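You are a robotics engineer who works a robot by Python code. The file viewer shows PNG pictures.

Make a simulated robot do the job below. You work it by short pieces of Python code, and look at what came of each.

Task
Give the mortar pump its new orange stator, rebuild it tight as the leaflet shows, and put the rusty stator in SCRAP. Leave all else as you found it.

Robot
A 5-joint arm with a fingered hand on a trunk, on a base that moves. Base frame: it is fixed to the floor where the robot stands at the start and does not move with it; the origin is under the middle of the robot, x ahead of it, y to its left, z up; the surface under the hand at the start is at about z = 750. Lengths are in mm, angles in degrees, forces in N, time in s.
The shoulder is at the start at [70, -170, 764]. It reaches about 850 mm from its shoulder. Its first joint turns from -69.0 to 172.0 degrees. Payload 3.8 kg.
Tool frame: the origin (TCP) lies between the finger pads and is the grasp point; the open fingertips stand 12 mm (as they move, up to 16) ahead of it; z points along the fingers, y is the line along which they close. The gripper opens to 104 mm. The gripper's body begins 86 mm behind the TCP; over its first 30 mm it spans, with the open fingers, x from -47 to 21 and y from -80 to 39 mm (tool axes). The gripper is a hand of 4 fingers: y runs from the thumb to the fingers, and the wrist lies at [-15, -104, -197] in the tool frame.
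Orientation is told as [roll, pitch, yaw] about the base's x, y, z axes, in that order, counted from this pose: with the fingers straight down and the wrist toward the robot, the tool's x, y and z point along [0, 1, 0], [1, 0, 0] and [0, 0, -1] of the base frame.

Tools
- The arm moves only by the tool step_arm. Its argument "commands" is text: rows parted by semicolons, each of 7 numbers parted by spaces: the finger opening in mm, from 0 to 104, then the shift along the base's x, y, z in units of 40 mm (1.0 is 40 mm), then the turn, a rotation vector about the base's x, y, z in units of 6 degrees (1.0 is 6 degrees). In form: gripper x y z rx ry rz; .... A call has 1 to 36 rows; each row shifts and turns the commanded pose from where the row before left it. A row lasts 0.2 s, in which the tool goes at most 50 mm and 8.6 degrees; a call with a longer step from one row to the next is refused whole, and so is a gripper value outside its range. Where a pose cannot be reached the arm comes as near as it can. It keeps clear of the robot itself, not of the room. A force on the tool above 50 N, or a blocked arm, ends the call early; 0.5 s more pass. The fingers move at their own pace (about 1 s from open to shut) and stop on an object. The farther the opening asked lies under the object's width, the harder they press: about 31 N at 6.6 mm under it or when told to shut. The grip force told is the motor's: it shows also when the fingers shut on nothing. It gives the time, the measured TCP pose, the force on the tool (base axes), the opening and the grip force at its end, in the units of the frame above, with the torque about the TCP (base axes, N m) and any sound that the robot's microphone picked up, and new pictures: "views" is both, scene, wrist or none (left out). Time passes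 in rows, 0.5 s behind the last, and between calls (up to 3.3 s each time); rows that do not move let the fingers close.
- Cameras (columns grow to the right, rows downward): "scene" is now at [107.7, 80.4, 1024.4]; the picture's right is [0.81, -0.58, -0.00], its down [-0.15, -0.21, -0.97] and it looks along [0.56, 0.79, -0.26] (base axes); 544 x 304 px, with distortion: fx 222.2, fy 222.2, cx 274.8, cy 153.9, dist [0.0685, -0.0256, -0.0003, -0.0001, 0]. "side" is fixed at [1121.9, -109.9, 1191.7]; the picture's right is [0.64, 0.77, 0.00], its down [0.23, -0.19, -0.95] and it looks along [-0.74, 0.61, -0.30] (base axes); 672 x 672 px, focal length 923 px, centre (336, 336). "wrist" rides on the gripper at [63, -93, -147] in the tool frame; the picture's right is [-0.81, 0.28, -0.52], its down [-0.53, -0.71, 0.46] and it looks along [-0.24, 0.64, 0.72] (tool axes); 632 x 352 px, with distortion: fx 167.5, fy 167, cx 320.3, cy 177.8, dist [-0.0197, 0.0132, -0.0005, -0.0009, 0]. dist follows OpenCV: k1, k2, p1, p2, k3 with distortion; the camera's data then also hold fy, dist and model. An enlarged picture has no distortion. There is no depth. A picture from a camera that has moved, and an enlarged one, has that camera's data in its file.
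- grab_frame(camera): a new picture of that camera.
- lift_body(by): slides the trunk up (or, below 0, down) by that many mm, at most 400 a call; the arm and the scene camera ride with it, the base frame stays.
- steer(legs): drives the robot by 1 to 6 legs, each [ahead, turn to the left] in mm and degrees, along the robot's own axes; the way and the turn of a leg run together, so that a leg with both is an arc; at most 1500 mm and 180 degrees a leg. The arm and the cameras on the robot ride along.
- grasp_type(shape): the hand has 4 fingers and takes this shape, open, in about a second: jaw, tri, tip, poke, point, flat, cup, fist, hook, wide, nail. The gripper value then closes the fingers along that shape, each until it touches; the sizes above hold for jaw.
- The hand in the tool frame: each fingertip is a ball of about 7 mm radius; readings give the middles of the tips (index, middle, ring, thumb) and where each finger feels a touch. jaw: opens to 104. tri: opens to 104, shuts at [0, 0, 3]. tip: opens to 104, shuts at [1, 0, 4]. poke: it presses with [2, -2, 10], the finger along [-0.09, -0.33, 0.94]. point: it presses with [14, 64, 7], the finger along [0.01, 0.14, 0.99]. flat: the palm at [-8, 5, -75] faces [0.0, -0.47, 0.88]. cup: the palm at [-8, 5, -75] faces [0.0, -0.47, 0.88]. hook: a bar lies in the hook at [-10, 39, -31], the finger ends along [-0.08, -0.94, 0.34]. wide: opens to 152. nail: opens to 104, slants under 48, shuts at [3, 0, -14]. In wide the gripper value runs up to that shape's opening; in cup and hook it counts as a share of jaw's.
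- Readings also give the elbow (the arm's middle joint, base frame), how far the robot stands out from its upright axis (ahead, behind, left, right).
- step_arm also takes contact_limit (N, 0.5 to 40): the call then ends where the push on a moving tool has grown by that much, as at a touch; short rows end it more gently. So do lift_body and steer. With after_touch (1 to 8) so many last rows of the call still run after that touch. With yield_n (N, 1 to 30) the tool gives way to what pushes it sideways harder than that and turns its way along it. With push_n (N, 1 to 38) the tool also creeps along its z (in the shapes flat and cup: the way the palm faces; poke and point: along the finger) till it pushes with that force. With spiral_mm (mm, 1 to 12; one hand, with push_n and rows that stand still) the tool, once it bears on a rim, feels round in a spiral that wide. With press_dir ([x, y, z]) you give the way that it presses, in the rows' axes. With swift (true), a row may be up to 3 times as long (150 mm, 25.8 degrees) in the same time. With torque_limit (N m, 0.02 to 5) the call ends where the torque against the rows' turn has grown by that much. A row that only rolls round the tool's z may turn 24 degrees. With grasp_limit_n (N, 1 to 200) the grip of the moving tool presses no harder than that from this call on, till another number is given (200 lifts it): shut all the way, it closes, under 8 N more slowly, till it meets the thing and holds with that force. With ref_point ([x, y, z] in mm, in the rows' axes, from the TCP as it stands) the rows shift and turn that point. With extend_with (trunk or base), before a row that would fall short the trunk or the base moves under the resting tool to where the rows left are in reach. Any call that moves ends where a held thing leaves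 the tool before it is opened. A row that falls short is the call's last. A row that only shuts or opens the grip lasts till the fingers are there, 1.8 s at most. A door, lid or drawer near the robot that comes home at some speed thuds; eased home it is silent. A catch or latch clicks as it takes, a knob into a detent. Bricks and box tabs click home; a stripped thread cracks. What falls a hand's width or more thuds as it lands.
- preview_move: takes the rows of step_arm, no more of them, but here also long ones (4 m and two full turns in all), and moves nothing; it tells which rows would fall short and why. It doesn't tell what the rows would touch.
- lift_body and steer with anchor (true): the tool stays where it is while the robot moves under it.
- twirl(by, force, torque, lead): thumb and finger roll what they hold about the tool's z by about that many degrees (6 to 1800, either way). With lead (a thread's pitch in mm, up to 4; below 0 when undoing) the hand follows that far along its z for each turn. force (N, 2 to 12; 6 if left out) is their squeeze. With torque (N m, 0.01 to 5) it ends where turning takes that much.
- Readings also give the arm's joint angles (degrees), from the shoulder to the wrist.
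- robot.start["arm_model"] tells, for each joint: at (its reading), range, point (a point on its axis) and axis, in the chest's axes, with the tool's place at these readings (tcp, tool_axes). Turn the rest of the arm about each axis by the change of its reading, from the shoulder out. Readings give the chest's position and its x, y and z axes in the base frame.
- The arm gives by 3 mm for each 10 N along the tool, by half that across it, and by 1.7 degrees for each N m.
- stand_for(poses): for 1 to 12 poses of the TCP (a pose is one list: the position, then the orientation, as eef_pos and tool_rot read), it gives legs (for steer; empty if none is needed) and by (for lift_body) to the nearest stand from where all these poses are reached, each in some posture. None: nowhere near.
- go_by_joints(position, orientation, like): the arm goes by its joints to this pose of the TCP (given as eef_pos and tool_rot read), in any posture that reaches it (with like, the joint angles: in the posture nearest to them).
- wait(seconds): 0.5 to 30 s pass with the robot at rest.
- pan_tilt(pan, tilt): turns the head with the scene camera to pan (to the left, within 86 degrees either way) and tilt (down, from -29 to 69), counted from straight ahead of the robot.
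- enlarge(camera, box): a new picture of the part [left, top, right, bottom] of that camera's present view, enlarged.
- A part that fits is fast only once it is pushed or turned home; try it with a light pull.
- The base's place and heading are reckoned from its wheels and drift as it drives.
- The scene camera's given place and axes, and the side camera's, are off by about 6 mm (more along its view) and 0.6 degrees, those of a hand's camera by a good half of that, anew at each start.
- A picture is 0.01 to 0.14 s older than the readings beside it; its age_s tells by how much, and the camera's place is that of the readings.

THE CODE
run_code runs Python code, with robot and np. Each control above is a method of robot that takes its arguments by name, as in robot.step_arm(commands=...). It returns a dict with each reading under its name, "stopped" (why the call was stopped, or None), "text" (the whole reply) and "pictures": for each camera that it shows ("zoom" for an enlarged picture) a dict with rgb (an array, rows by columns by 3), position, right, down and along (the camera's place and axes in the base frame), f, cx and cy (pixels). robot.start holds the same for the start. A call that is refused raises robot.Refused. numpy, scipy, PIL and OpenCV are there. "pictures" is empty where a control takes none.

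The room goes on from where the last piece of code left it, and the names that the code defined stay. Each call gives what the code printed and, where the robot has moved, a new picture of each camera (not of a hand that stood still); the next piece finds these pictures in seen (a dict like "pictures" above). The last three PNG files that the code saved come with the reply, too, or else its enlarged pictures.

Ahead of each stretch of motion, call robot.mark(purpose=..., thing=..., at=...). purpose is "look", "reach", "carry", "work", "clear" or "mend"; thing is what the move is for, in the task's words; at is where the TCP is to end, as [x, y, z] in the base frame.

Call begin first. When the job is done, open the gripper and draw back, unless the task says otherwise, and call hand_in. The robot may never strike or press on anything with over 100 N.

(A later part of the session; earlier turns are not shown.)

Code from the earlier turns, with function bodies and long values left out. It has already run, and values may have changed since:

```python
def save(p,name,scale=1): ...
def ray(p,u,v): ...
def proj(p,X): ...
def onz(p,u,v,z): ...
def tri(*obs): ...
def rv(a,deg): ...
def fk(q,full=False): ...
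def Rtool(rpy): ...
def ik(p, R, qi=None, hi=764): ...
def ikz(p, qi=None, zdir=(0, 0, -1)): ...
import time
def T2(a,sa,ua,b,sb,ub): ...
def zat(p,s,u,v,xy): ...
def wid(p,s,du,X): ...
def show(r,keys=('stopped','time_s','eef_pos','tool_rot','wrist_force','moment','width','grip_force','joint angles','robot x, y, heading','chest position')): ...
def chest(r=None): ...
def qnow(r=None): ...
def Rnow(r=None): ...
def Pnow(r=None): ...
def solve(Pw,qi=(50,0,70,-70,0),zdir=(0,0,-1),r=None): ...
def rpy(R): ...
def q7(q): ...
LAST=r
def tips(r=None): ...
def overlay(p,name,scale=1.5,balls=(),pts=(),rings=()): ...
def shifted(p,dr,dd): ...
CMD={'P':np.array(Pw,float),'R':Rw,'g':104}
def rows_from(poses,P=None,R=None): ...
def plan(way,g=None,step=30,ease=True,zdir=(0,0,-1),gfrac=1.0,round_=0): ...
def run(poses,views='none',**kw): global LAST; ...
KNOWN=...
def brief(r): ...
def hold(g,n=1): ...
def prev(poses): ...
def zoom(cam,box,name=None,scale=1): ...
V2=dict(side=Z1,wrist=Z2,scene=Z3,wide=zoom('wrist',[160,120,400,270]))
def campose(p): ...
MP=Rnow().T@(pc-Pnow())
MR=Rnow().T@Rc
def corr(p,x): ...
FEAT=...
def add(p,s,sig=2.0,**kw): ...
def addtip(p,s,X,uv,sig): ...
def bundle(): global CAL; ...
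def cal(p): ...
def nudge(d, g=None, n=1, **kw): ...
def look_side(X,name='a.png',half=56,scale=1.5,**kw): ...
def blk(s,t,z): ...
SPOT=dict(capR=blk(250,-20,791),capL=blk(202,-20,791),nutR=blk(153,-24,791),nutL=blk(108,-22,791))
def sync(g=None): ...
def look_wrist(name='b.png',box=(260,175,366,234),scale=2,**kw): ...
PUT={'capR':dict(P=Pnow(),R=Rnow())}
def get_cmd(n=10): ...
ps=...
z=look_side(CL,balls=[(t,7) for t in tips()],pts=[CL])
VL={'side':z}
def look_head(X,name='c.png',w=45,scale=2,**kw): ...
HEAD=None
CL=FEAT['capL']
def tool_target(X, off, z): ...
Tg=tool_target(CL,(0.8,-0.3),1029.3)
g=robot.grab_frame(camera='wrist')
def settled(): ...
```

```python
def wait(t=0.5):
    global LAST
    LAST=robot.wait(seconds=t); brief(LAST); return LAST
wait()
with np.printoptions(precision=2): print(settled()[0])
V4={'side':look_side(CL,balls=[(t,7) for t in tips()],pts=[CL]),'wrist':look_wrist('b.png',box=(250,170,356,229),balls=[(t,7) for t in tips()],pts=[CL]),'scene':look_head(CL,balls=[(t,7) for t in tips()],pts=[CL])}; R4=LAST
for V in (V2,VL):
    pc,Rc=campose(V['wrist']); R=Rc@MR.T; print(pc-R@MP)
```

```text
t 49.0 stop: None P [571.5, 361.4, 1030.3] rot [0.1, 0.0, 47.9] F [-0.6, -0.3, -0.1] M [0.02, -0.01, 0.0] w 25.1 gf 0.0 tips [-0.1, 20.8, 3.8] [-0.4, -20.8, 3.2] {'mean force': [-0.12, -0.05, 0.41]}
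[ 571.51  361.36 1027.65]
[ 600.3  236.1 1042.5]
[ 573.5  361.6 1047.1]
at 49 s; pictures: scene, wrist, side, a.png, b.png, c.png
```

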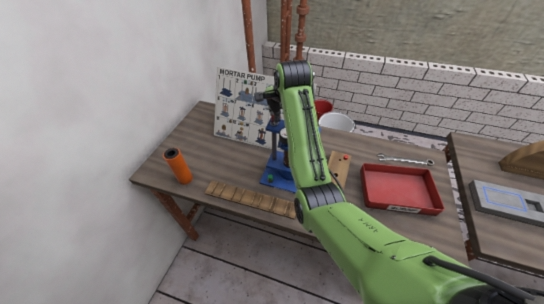

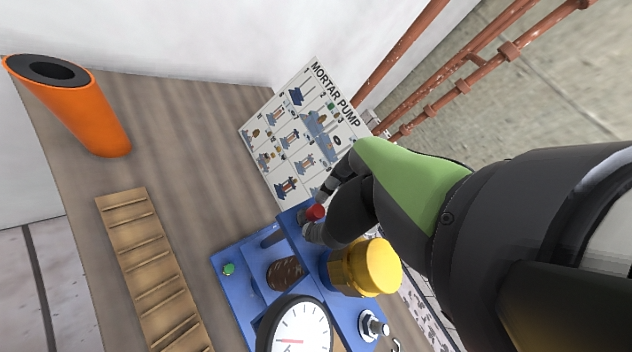

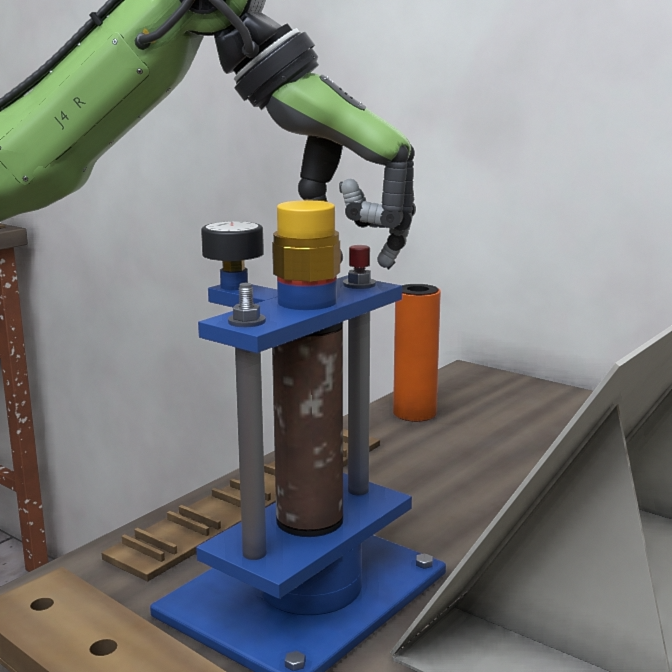

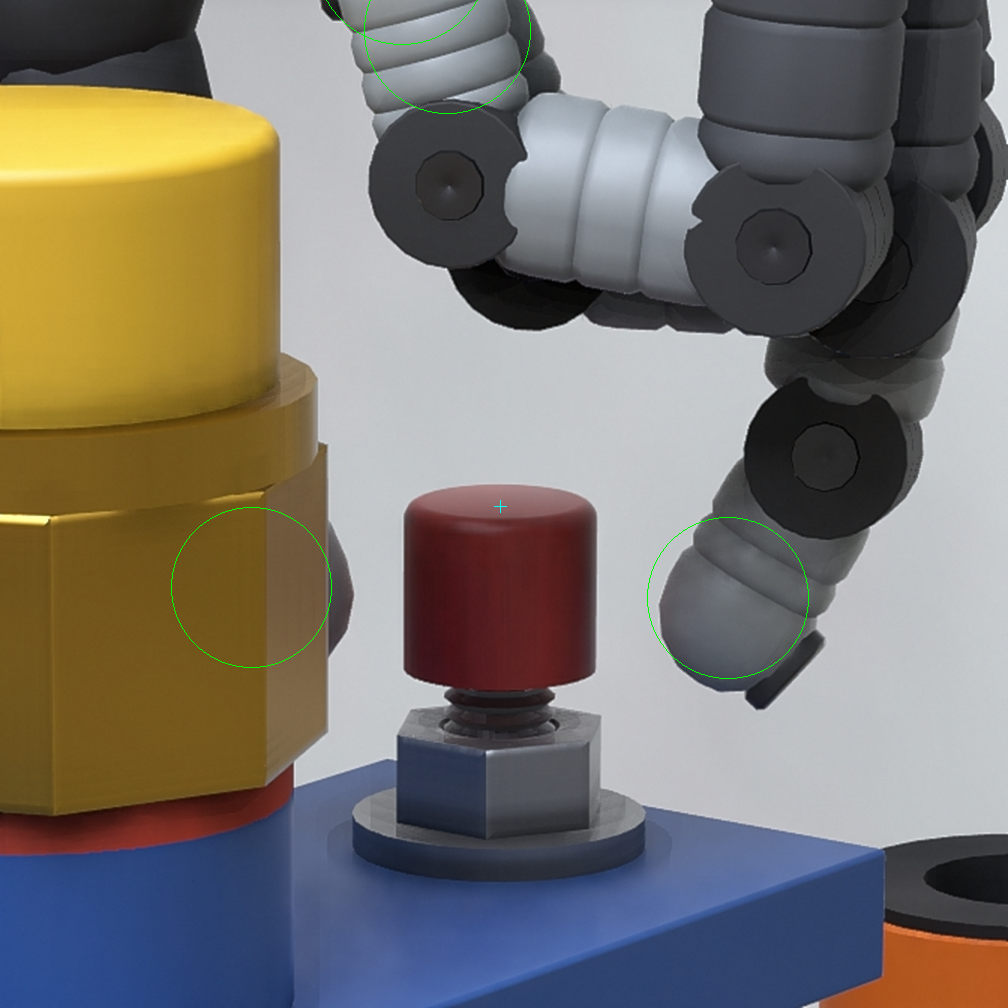

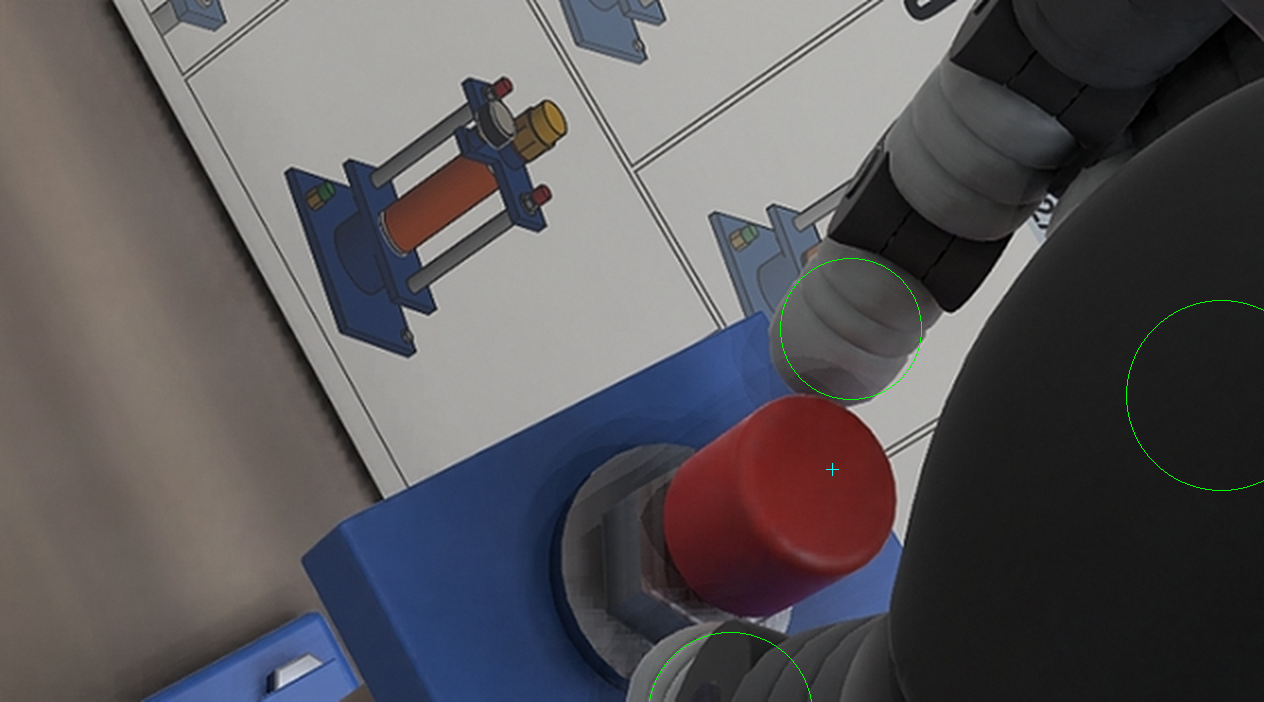

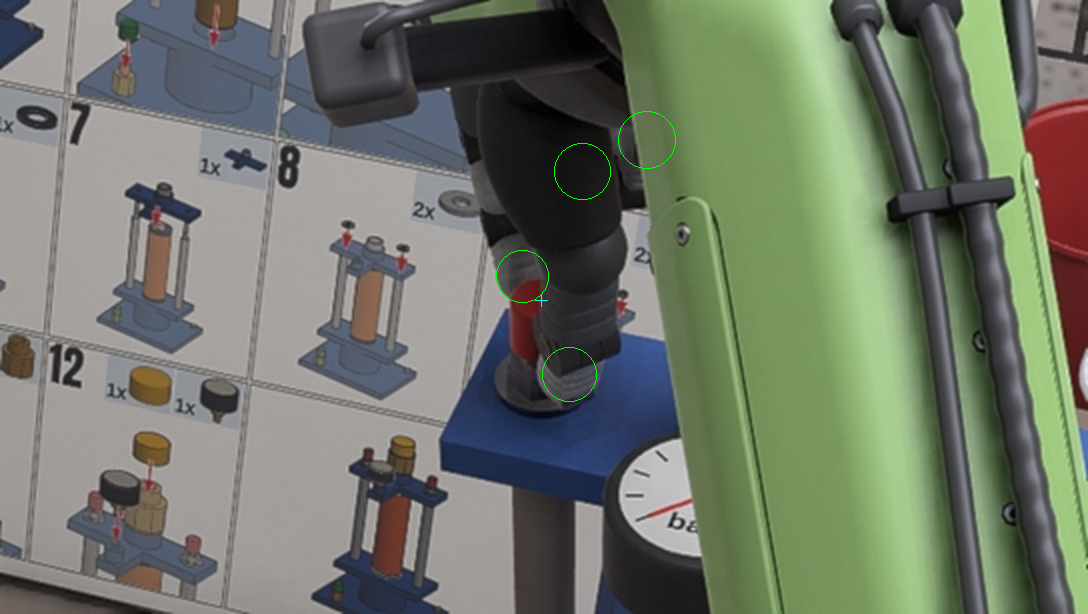

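```python
robot.mark(purpose='work',thing='red cap on the left tie rod',at=[572,362,1052])
r=run(nudge([-0.3,-0.3,2.8],g=22)+[])
r=run(hold(0,1),grasp_limit_n=11)
r=run(hold(0,1)+nudge([0,0,6],n=3))
r=run(nudge([0,0,16],n=2))
V5={'side':look_side(CL,balls=[(t,7) for t in tips()],pts=[CL]),'wrist':look_wrist('b.png',box=(250,180,356,239),balls=[(t,7) for t in tips()],pts=[Pnow()])}; R5=LAST
```

```text
t 49.7 stop: None P [571.6, 360.7, 1031.5] rot [0.1, -0.1, 47.9] F [0.0, -0.2, 0.0] M [-0.01, -0.01, -0.04] w 24.1 gf 12.0 tips [1.5, 13.4, 3.4] [1.2, -14.9, 1.1] {'touch': [[1.2, 9.2, 1.3], None, None, [1.2, -7.7, 1.2]], "joints allow a turn about the tool's z of": [0.0, 0.0]}
t 50.9 stop: None P [571.4, 361.1, 1031.7] rot [0.1, 0.0, 47.9] F [0.0, -1.9, 0.4] M [-0.01, 0.01, -0.01] w 17.5 gf 11.2 tips [1.8, 12.9, 2.8] [0.0, -13.0, 2.2] {'mean force': [0.15, -1.04, -0.11], 'touch': [[0.6, 9.3, 2.3], None, None, [-0.1, -7.7, 1.9]], "joints allow a turn about the tool's z of": [0.0, 0.0]}
t 52.1 stop: None P [572.1, 361.9, 1034.9] rot [0.0, 0.2, 47.8] F [-1.2, -1.9, -6.7] M [0.02, -0.01, -0.04] w 17.3 gf 10.9 tips [1.8, 12.9, 2.8] [0.6, -13.2, 3.0] {'touch': [[0.1, 7.8, 3.1], None, None, [0.5, -8.8, 1.9]], "joints allow a turn about the tool's z of": [0.0, 0.0]}
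t 52.9 stop: None P [570.4, 360.9, 1054.6] rot [0.0, -0.1, 47.9] F [-0.6, 0.0, 0.5] M [0.01, 0.0, -0.02] w 17.5 gf 10.6 tips [1.8, 12.9, 2.8] [0.5, -13.5, 2.0] {'touch': [[1.0, 8.2, 1.4], None, None, [0.0, -8.5, 1.6]], "joints allow a turn about the tool's z of": [0.0, 0.0], 'heard': 'pop'}
at 53 s; pictures: scene, wrist, side, a.png, b.png
```

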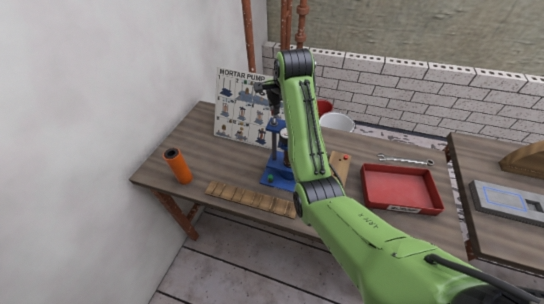

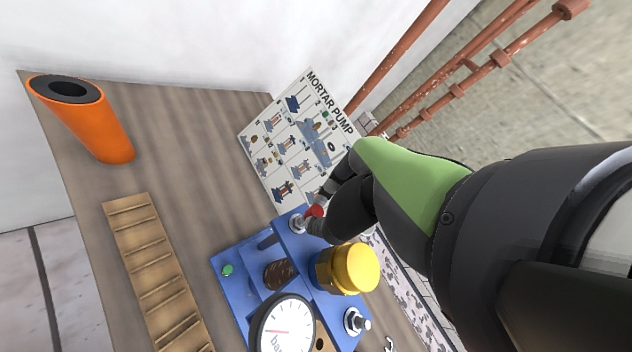

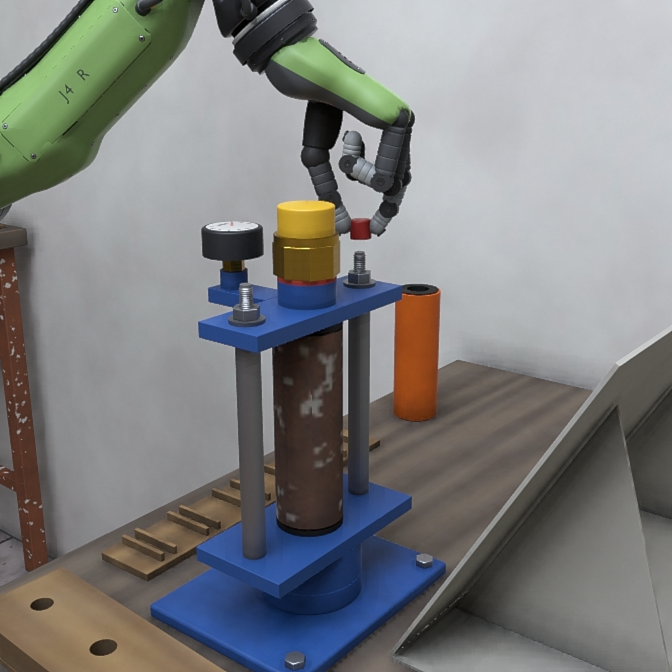

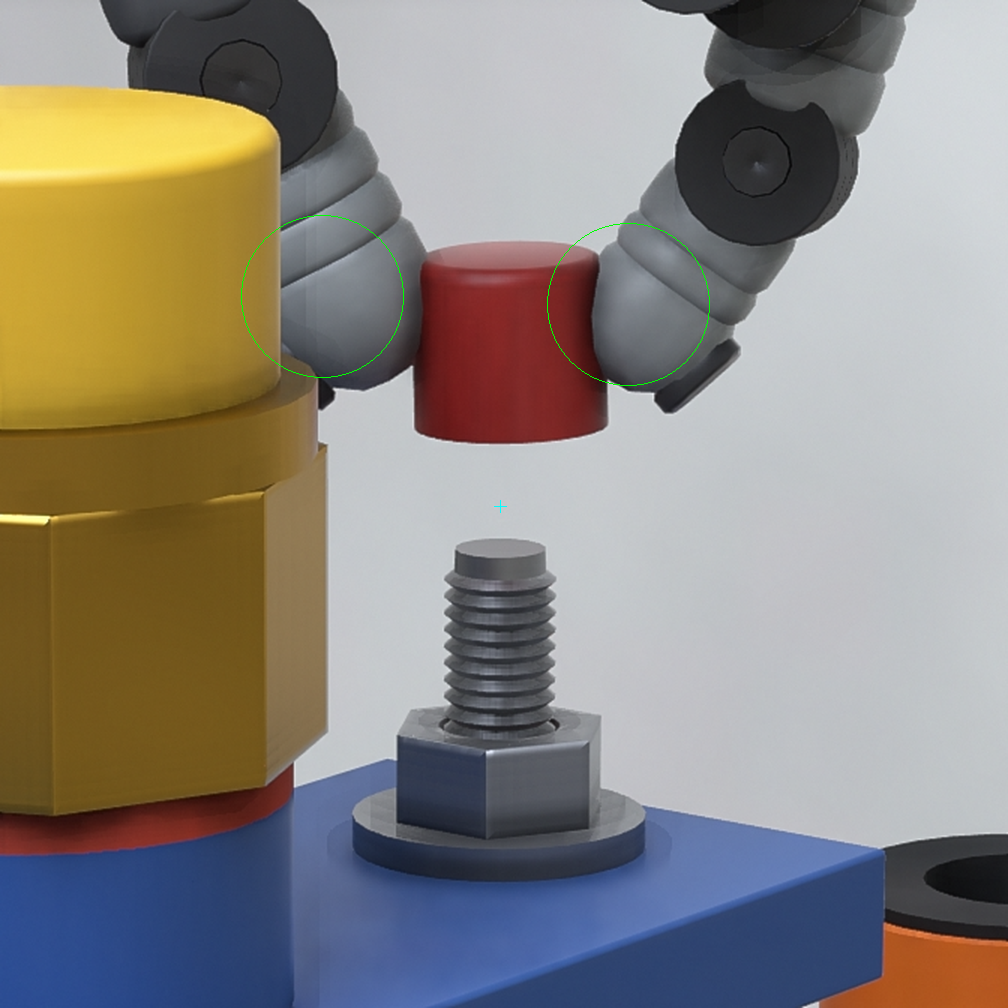

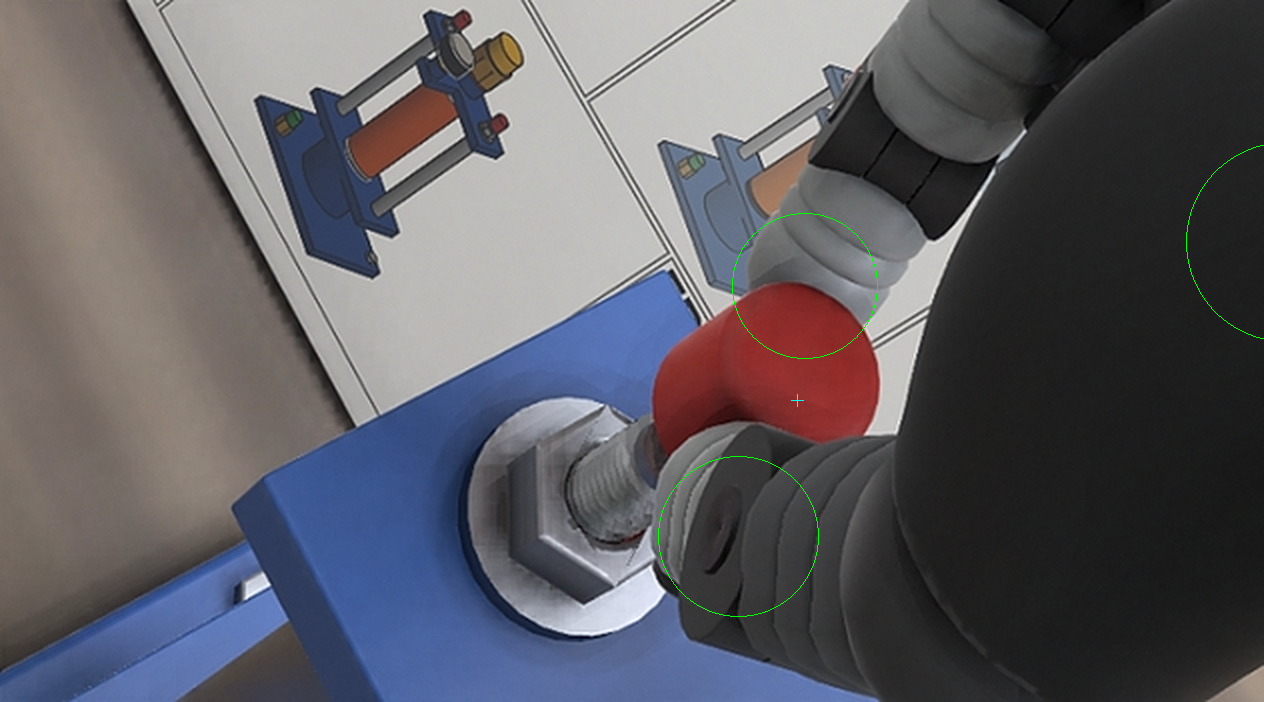

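```python
def cmd_pos(n=5):
    out=[]
    for rot in ('0 0 0','0 0 30','30 0 0'):
        acc=[]
        for k in range(n):
            o=(k+0.5)/n; r=robot.preview_move(commands=f'{CMD["g"]} {o/40} {o/40} {o/40} {rot}')
            key=[kk for kk in r if kk.startswith('fingertips')][0]; acc.append(np.array(r[key])-o)
        out.append(np.mean(acc,axis=(0,1)))
    a=(out[0]+out[1])/2; b=(out[0]+out[2])/2
    return np.array([a[0],(a[1]+b[1])/2,b[2]]),a[1]-b[1]
t0=time.time()
with np.printoptions(precision=2): Pc,chk=cmd_pos(); print(Pc,chk,CMD['P'],rpy(CMD['R']),time.time()-t0)
```

```text
[ 571.5   362.05 1054.27] 0.0 [ 572.13  361.81 1054.1 ] [ 0.    0.   47.99] 7.3035500049591064
at 53 s; pictures: scene, wrist, side
```

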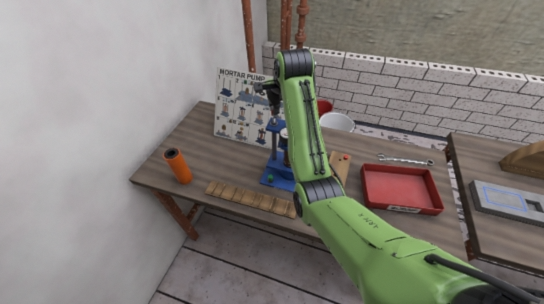

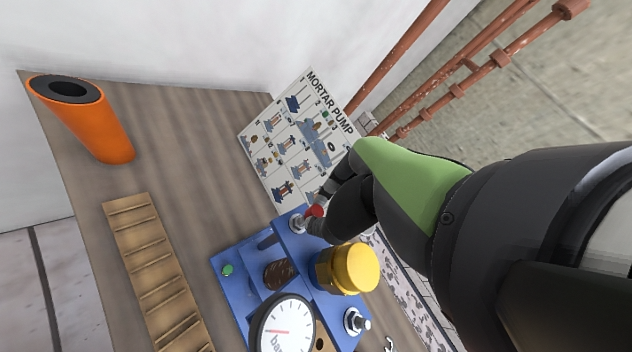

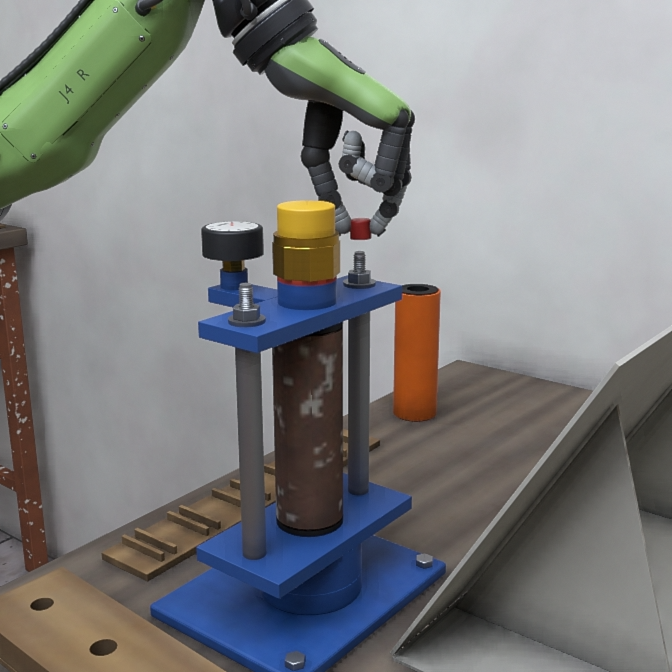

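```python
CMD['P']=Pc; V5['cmd']=(Pc.copy(),Rnow())
def run(poses,views='none',**kw):
    global LAST
    r=robot.step_arm(commands=rows_from(poses),views=views,**kw); LAST=r
    CMD.update(P=poses[-1][0],R=poses[-1][1],g=poses[-1][2])
    if r['stopped'] or any(k in kw for k in ('push_n','yield_n')): resync()
    brief(r); return r
def resync():
    CMD['P']=cmd_pos()[0]; CMD['R']=Rnow()
def brief(r):
    print('t',r['time_s'],'stop:',(r['stopped'] or '')[:90],'| P',r['eef_pos'],'cmd',CMD['P'],'rot',r['tool_rot'],'F',r['wrist_force'],'M',r['moment'],'w',r['width'],'gf',r['grip_force'],'tips',r['fingertips'][0],r['fingertips'][3],{k:v for k,v in r.items() if k not in KNOWN and not k.startswith(('joints allow','stopped in'))})
S=SPOT['capL']+[0,0,4]
robot.mark(purpose='carry',thing='red cap of the left tie rod',at=S.round().tolist())
ps=plan([CMD['P']+[0,0,35],[580,335,1112],[612,235,1112],[650,135,1040],S+[-2,-4,70],S+[0,0,6]],step=38,round_=45)
r=run(ps)
r=run(nudge([0,0,-12],n=10),contact_limit=2.5)
z=look_wrist('b.png',box=(250,180,356,239))
```

```text
t 57.9 stop:  | P [703.3, 119.2, 801.3] cmd [703.1 120.1 801. ] rot [-0.1, 0.1, 6.6] F [-0.2, 0.7, -0.1] M [0.01, 0.04, 0.0] w 16.5 gf 11.4 tips [1.8, 12.9, 2.8] [0.5, -13.5, 2.0] {'touch': [[1.0, 9.0, 1.1], None, None, [0.0, -8.2, 2.2]]}
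t 60.5 stop: stopped in row 10: the force on the tool changed by as much as was asked; the commanded po | P [703.9, 121.5, 793.6] cmd [703.  120.1 791.8] rot [0.0, 0.3, 7.0] F [-0.2, -0.1, 0.8] M [0.03, -0.01, 0.01] w 16.5 gf 10.8 tips [1.8, 12.9, 2.8] [0.5, -13.5, 2.0] {'touch': [[0.6, 8.8, 2.3], None, None, [0.0, -7.1, 0.6]]}
at 61 s; pictures: scene, wrist, side, b.png
```

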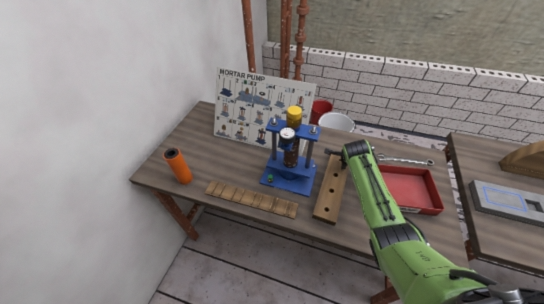

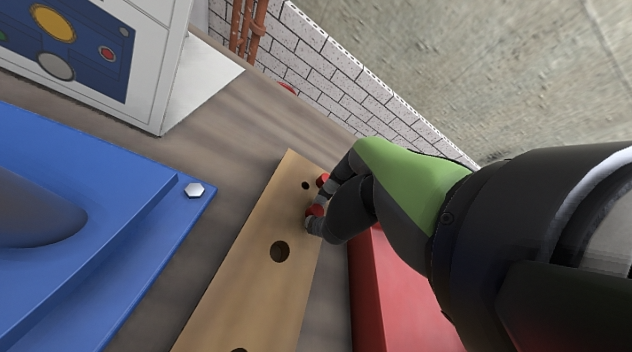

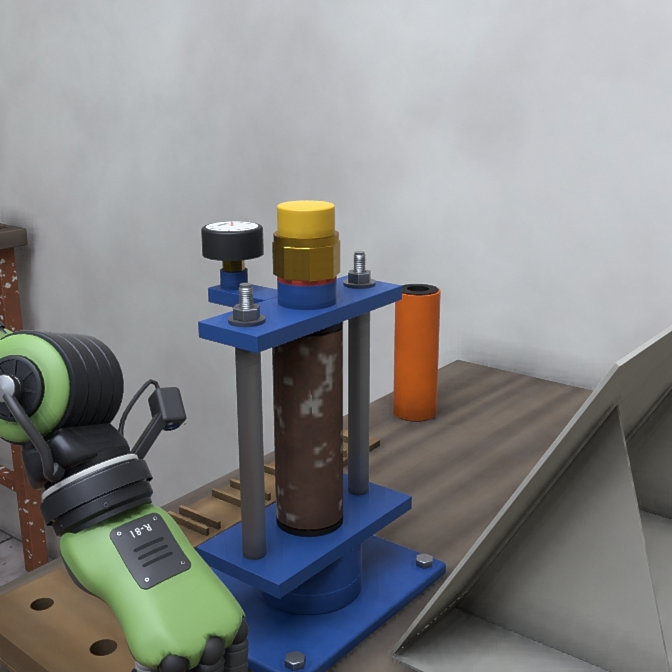

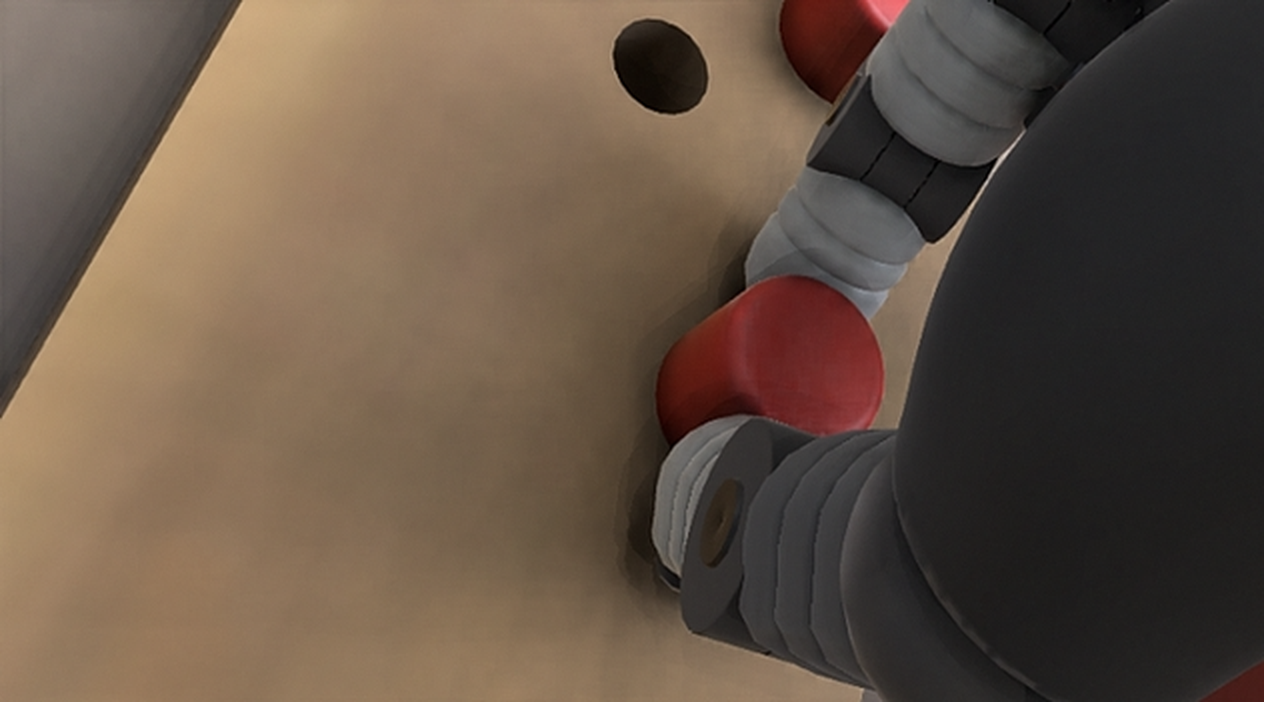

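```python
PUT['capL']=dict(cmd=CMD['P'].copy(),P=Pnow(),R=Rnow())
robot.mark(purpose='clear',thing='red cap of the left tie rod',at=(CMD['P']+[0,0,22]).round().tolist())
r=run(hold(27)+nudge([0,0,22],g=27,n=2))
PUT['capL']['view']=look_wrist('b.png',box=(240,190,346,249))
RODR=np.array([601.4,235.4,0]); RODL=np.array([571.0,361.4,0])
robot.mark(purpose='reach',thing='nut on the right tie rod',at=[601,235,1017])
ps=plan([CMD['P']+[-2,-4,45],[650,135,1030],RODR+[3,-15,1075],RODR+[0,0,1055],RODR+[0,0,1022]],g=32,step=38,round_=45)
r=run(ps)
NR=FEAT['capR']-[0,0,23.8]; NL=FEAT['capL']-[0,0,23.8]
z=look_side(NR+[0,0,10],balls=[(t,7) for t in tips()],pts=[NR])
z=look_wrist('c.png',box=(250,180,356,239),pts=[Pnow()])
```

```text
t 62.4 stop:  | P [704.4, 121.3, 814.9] cmd [703.  120.1 813.8] rot [-0.1, 0.2, 6.0] F [0.0, 0.2, -0.6] M [0.0, -0.05, 0.02] w 23.7 gf 0.1 tips [0.8, 20.5, 3.5] [-0.2, -21.6, 2.6] {}
t 65.6 stop:  | P [601.4, 234.7, 1022.8] cmd [ 601.4  235.4 1022. ] rot [-0.2, -0.2, 26.5] F [0.0, -0.5, -0.4] M [-0.01, 0.0, 0.01] w 29.8 gf 0.1 tips [0.2, 22.0, 4.4] [0.8, -23.4, 3.7] {}
at 66 s; pictures: scene, wrist, side, b.png, a.png, c.png
```

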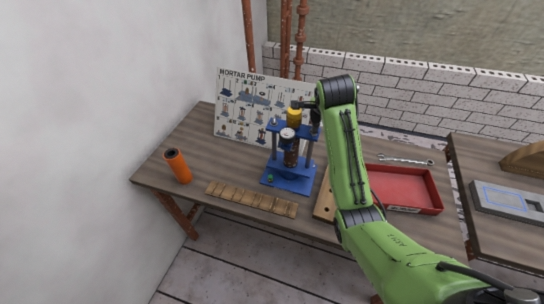

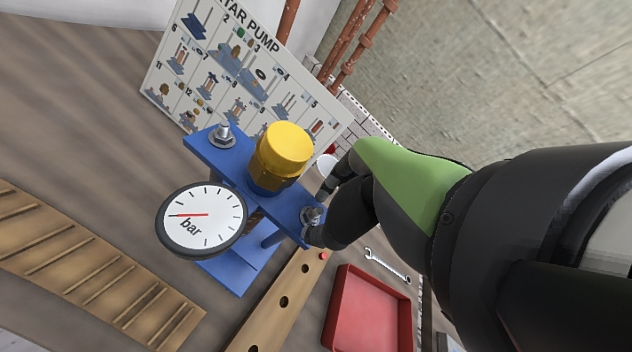

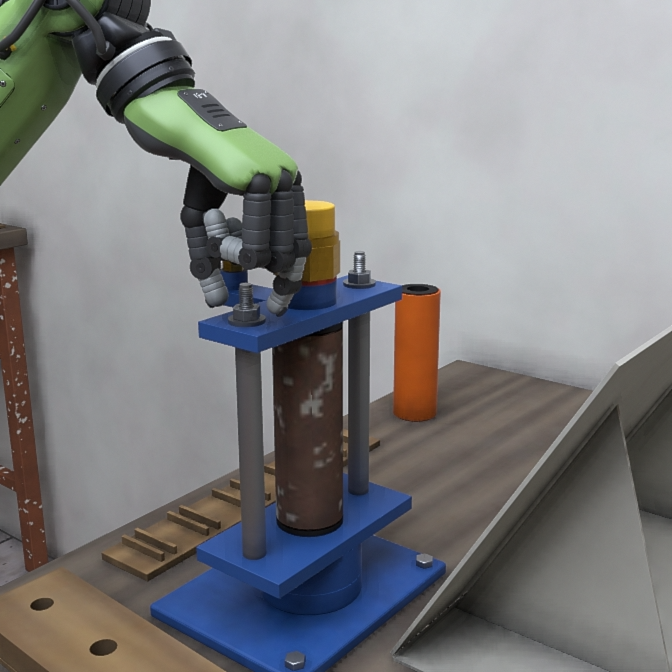

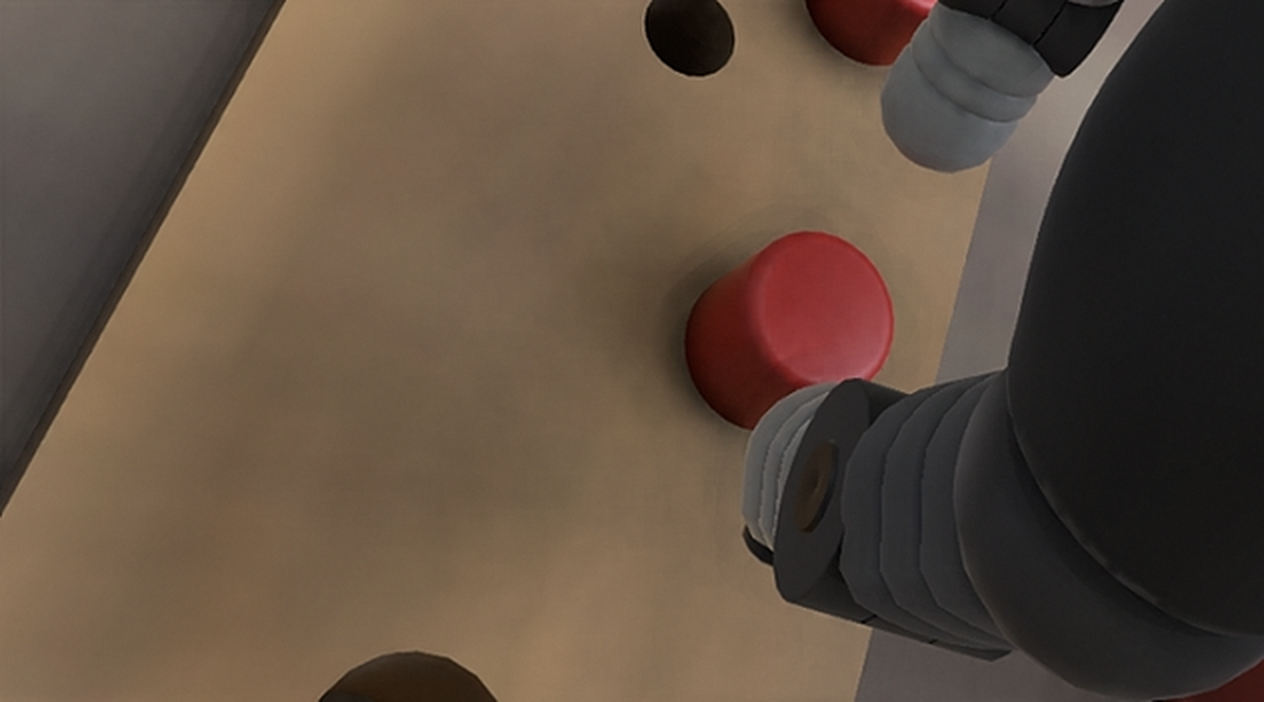

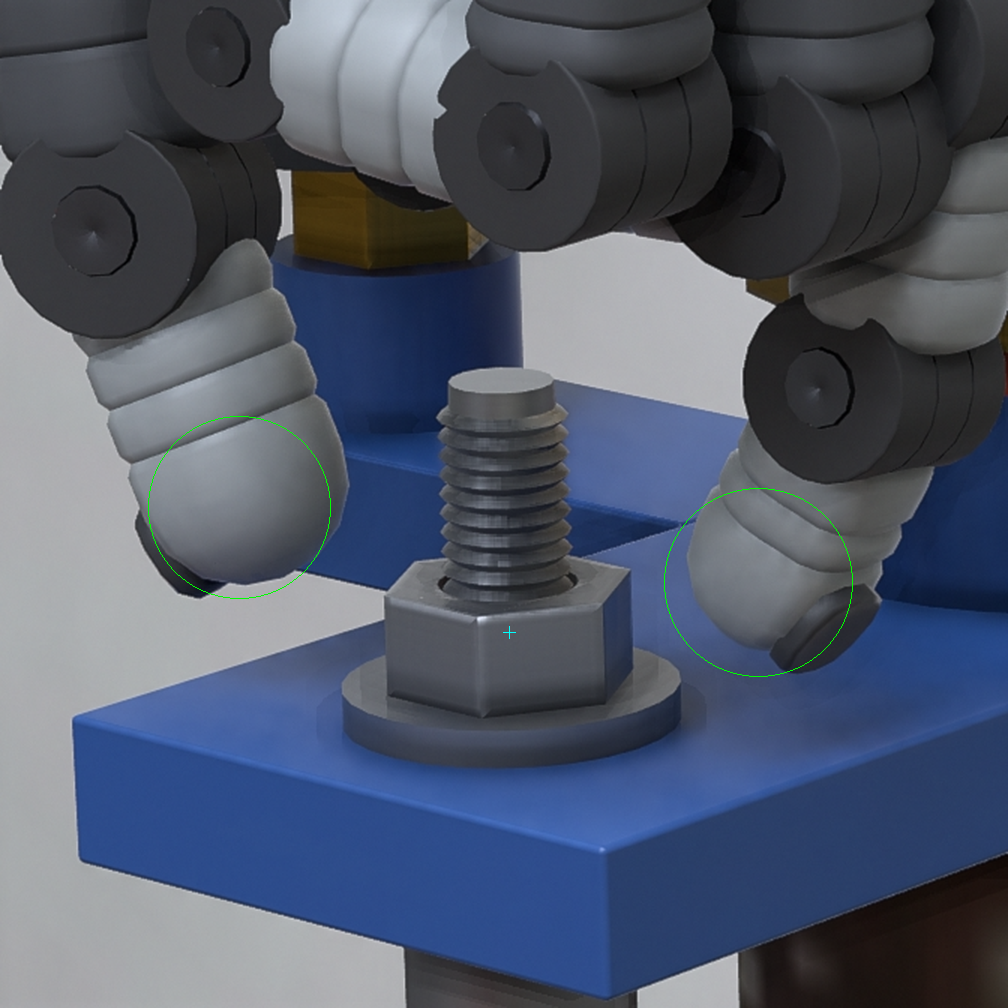

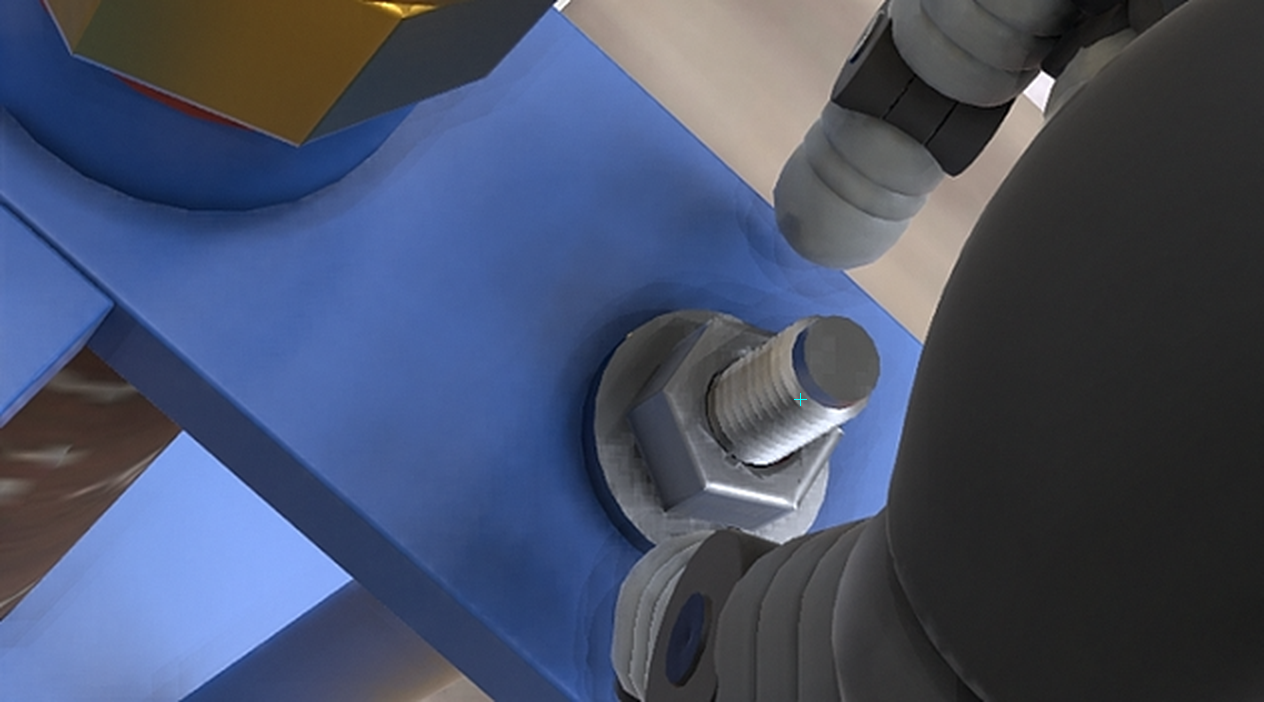

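```python
RODR=np.array([601.1,234.25,0])
r=run(nudge(RODR+[0,0,1017.3]-CMD['P'],g=28,n=2))
z=look_side(NR+[0,0,10],'a.png')
robot.mark(purpose='work',thing='nut on the right tie rod',at=[601,234,1040])
r=robot.twirl(by=-100,force=8,lead=-1.5); LAST=r; print(r['text'])
z=look_side(NR+[0,0,10],'b.png')
```

```text
t 66.3 stop:  | P [601.5, 233.0, 1018.4] cmd [ 601.1  234.2 1017.3] rot [-0.2, -0.3, 26.4] F [0.5, -0.3, 0.4] M [-0.01, 0.0, -0.01] w 26.6 gf 0.1 tips [-0.3, 21.1, 4.0] [-0.7, -21.7, 2.0] {}
time_s: 69.2
eef_pos: [603.3, 234.6, 1016.8]
tool_rot: [-0.2, -0.3, 26.4]
wrist_force: [0.8, 0.7, 0.9]
mean force: [0.98, 0.92, 0.7]
moment: [0.0, 0.0, 0.02]
width: 9.8
grip_force: 7.6
shape: tip
fingertips: [[0.8, 11.6, 4.9], [-8.7, -2.2, -58.1], [-24.8, -4.2, -65.7], [-1.2, -14.7, 3.0]]
touch: [[-0.9, 8.5, 5.7], -, -, [0.9, -9.7, 3.2]]
joint angles: [32.6, 10.2, 0.0, 103.0, 0.0, -99.6, 13.9]
elbow: [355.9, 19.2, 1032.1]
trunk travel left (down, up): [-751.0, 189.0]
robot x, y, heading: [1.0, -3.2, 43.1]
stands out: [642.0, 272.0, 309.0, 309.0]
chest position: [1.1, -0.0, 1298.5]
chest axes: [[0.7297, 0.6838, -0.0002], [-0.6838, 0.7297, 0.0002], [0.0002, 0.0, 1.0]]
head pan, tilt: [-12.0, 50.0]
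fingers rolled: 0.0
strokes: 0
stopped: the wrist has no room to roll
at 69 s; pictures: scene, wrist, side, a.png, b.png
```

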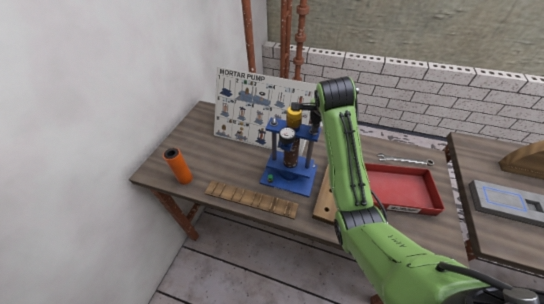

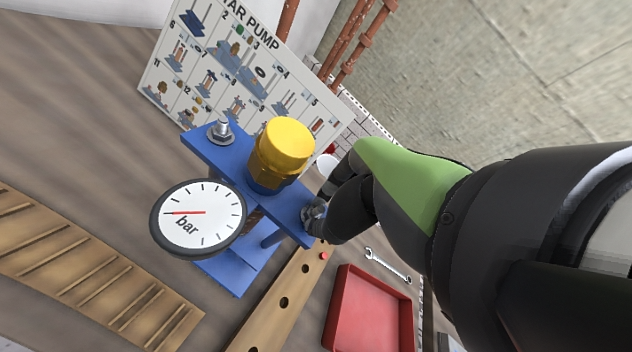

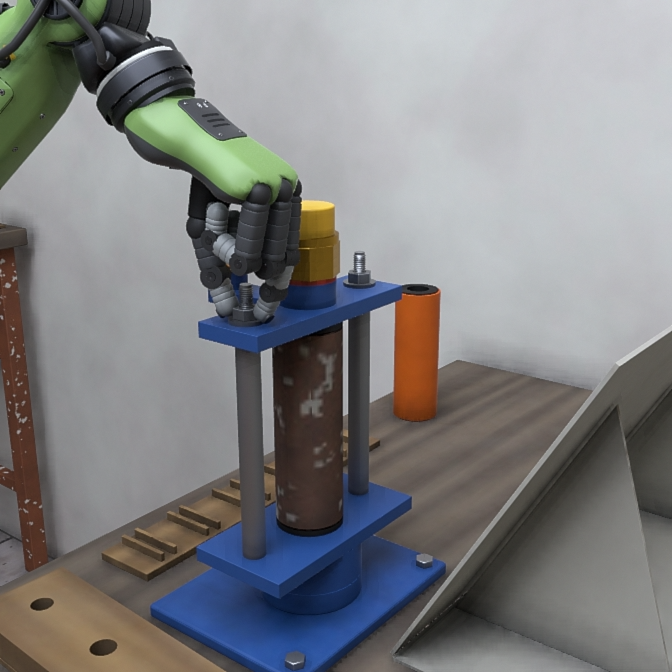

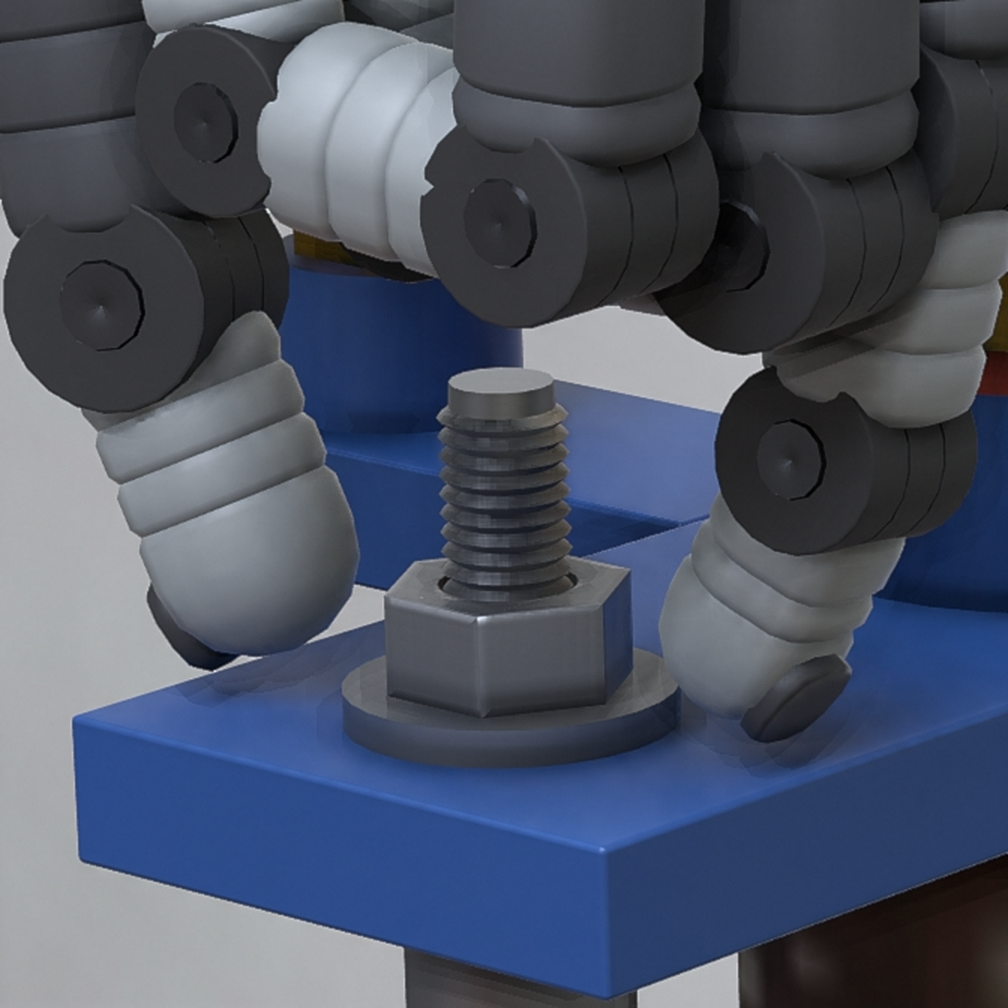

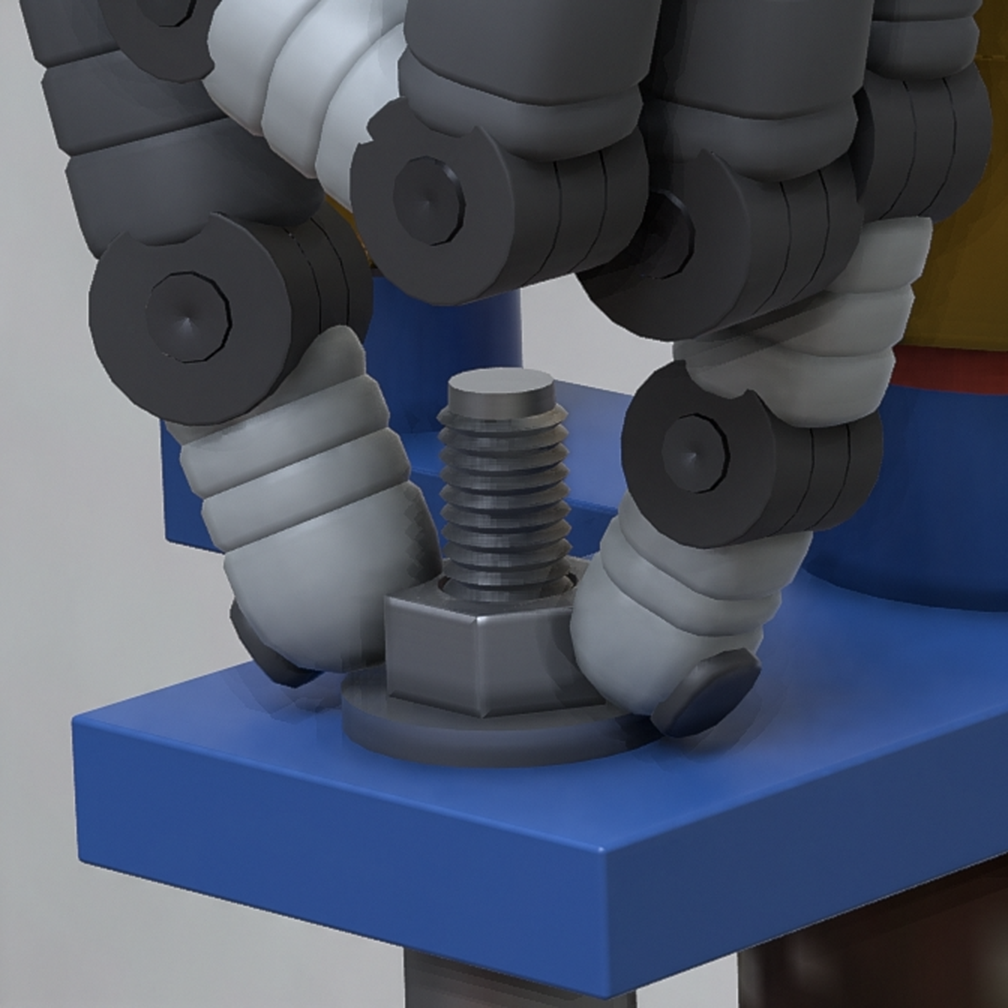

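```python
r=robot.twirl(by=-40,force=8); LAST=r; print(r['text'])
z=look_side(NR+[0,0,10],'b.png')
```

```text
time_s: 76.1
eef_pos: [603.0, 234.4, 1017.0]
tool_rot: [-0.2, -0.3, 26.4]
wrist_force: [0.1, 0.2, -0.3]
moment: [-0.05, 0.04, 0.0]
width: 18.5
grip_force: 0.1
shape: tip
fingertips: [[1.1, 17.3, 5.7], [-9.5, -2.6, -51.3], [-26.0, -6.2, -59.1], [-1.4, -18.8, 2.9]]
joint angles: [32.6, 10.2, 0.0, 103.0, 0.0, -99.7, 13.9]
elbow: [355.9, 19.2, 1032.1]
trunk travel left (down, up): [-751.0, 189.0]
robot x, y, heading: [1.0, -3.2, 43.1]
stands out: [644.0, 272.0, 309.0, 309.0]
chest position: [1.0, -0.1, 1298.5]
chest axes: [[0.7298, 0.6837, -0.0001], [-0.6837, 0.7298, 0.0002], [0.0002, -0.0001, 1.0]]
head pan, tilt: [-12.0, 50.0]
fingers rolled: -40.0
strokes: 3
at 76 s; pictures: scene, wrist, side, b.png
```

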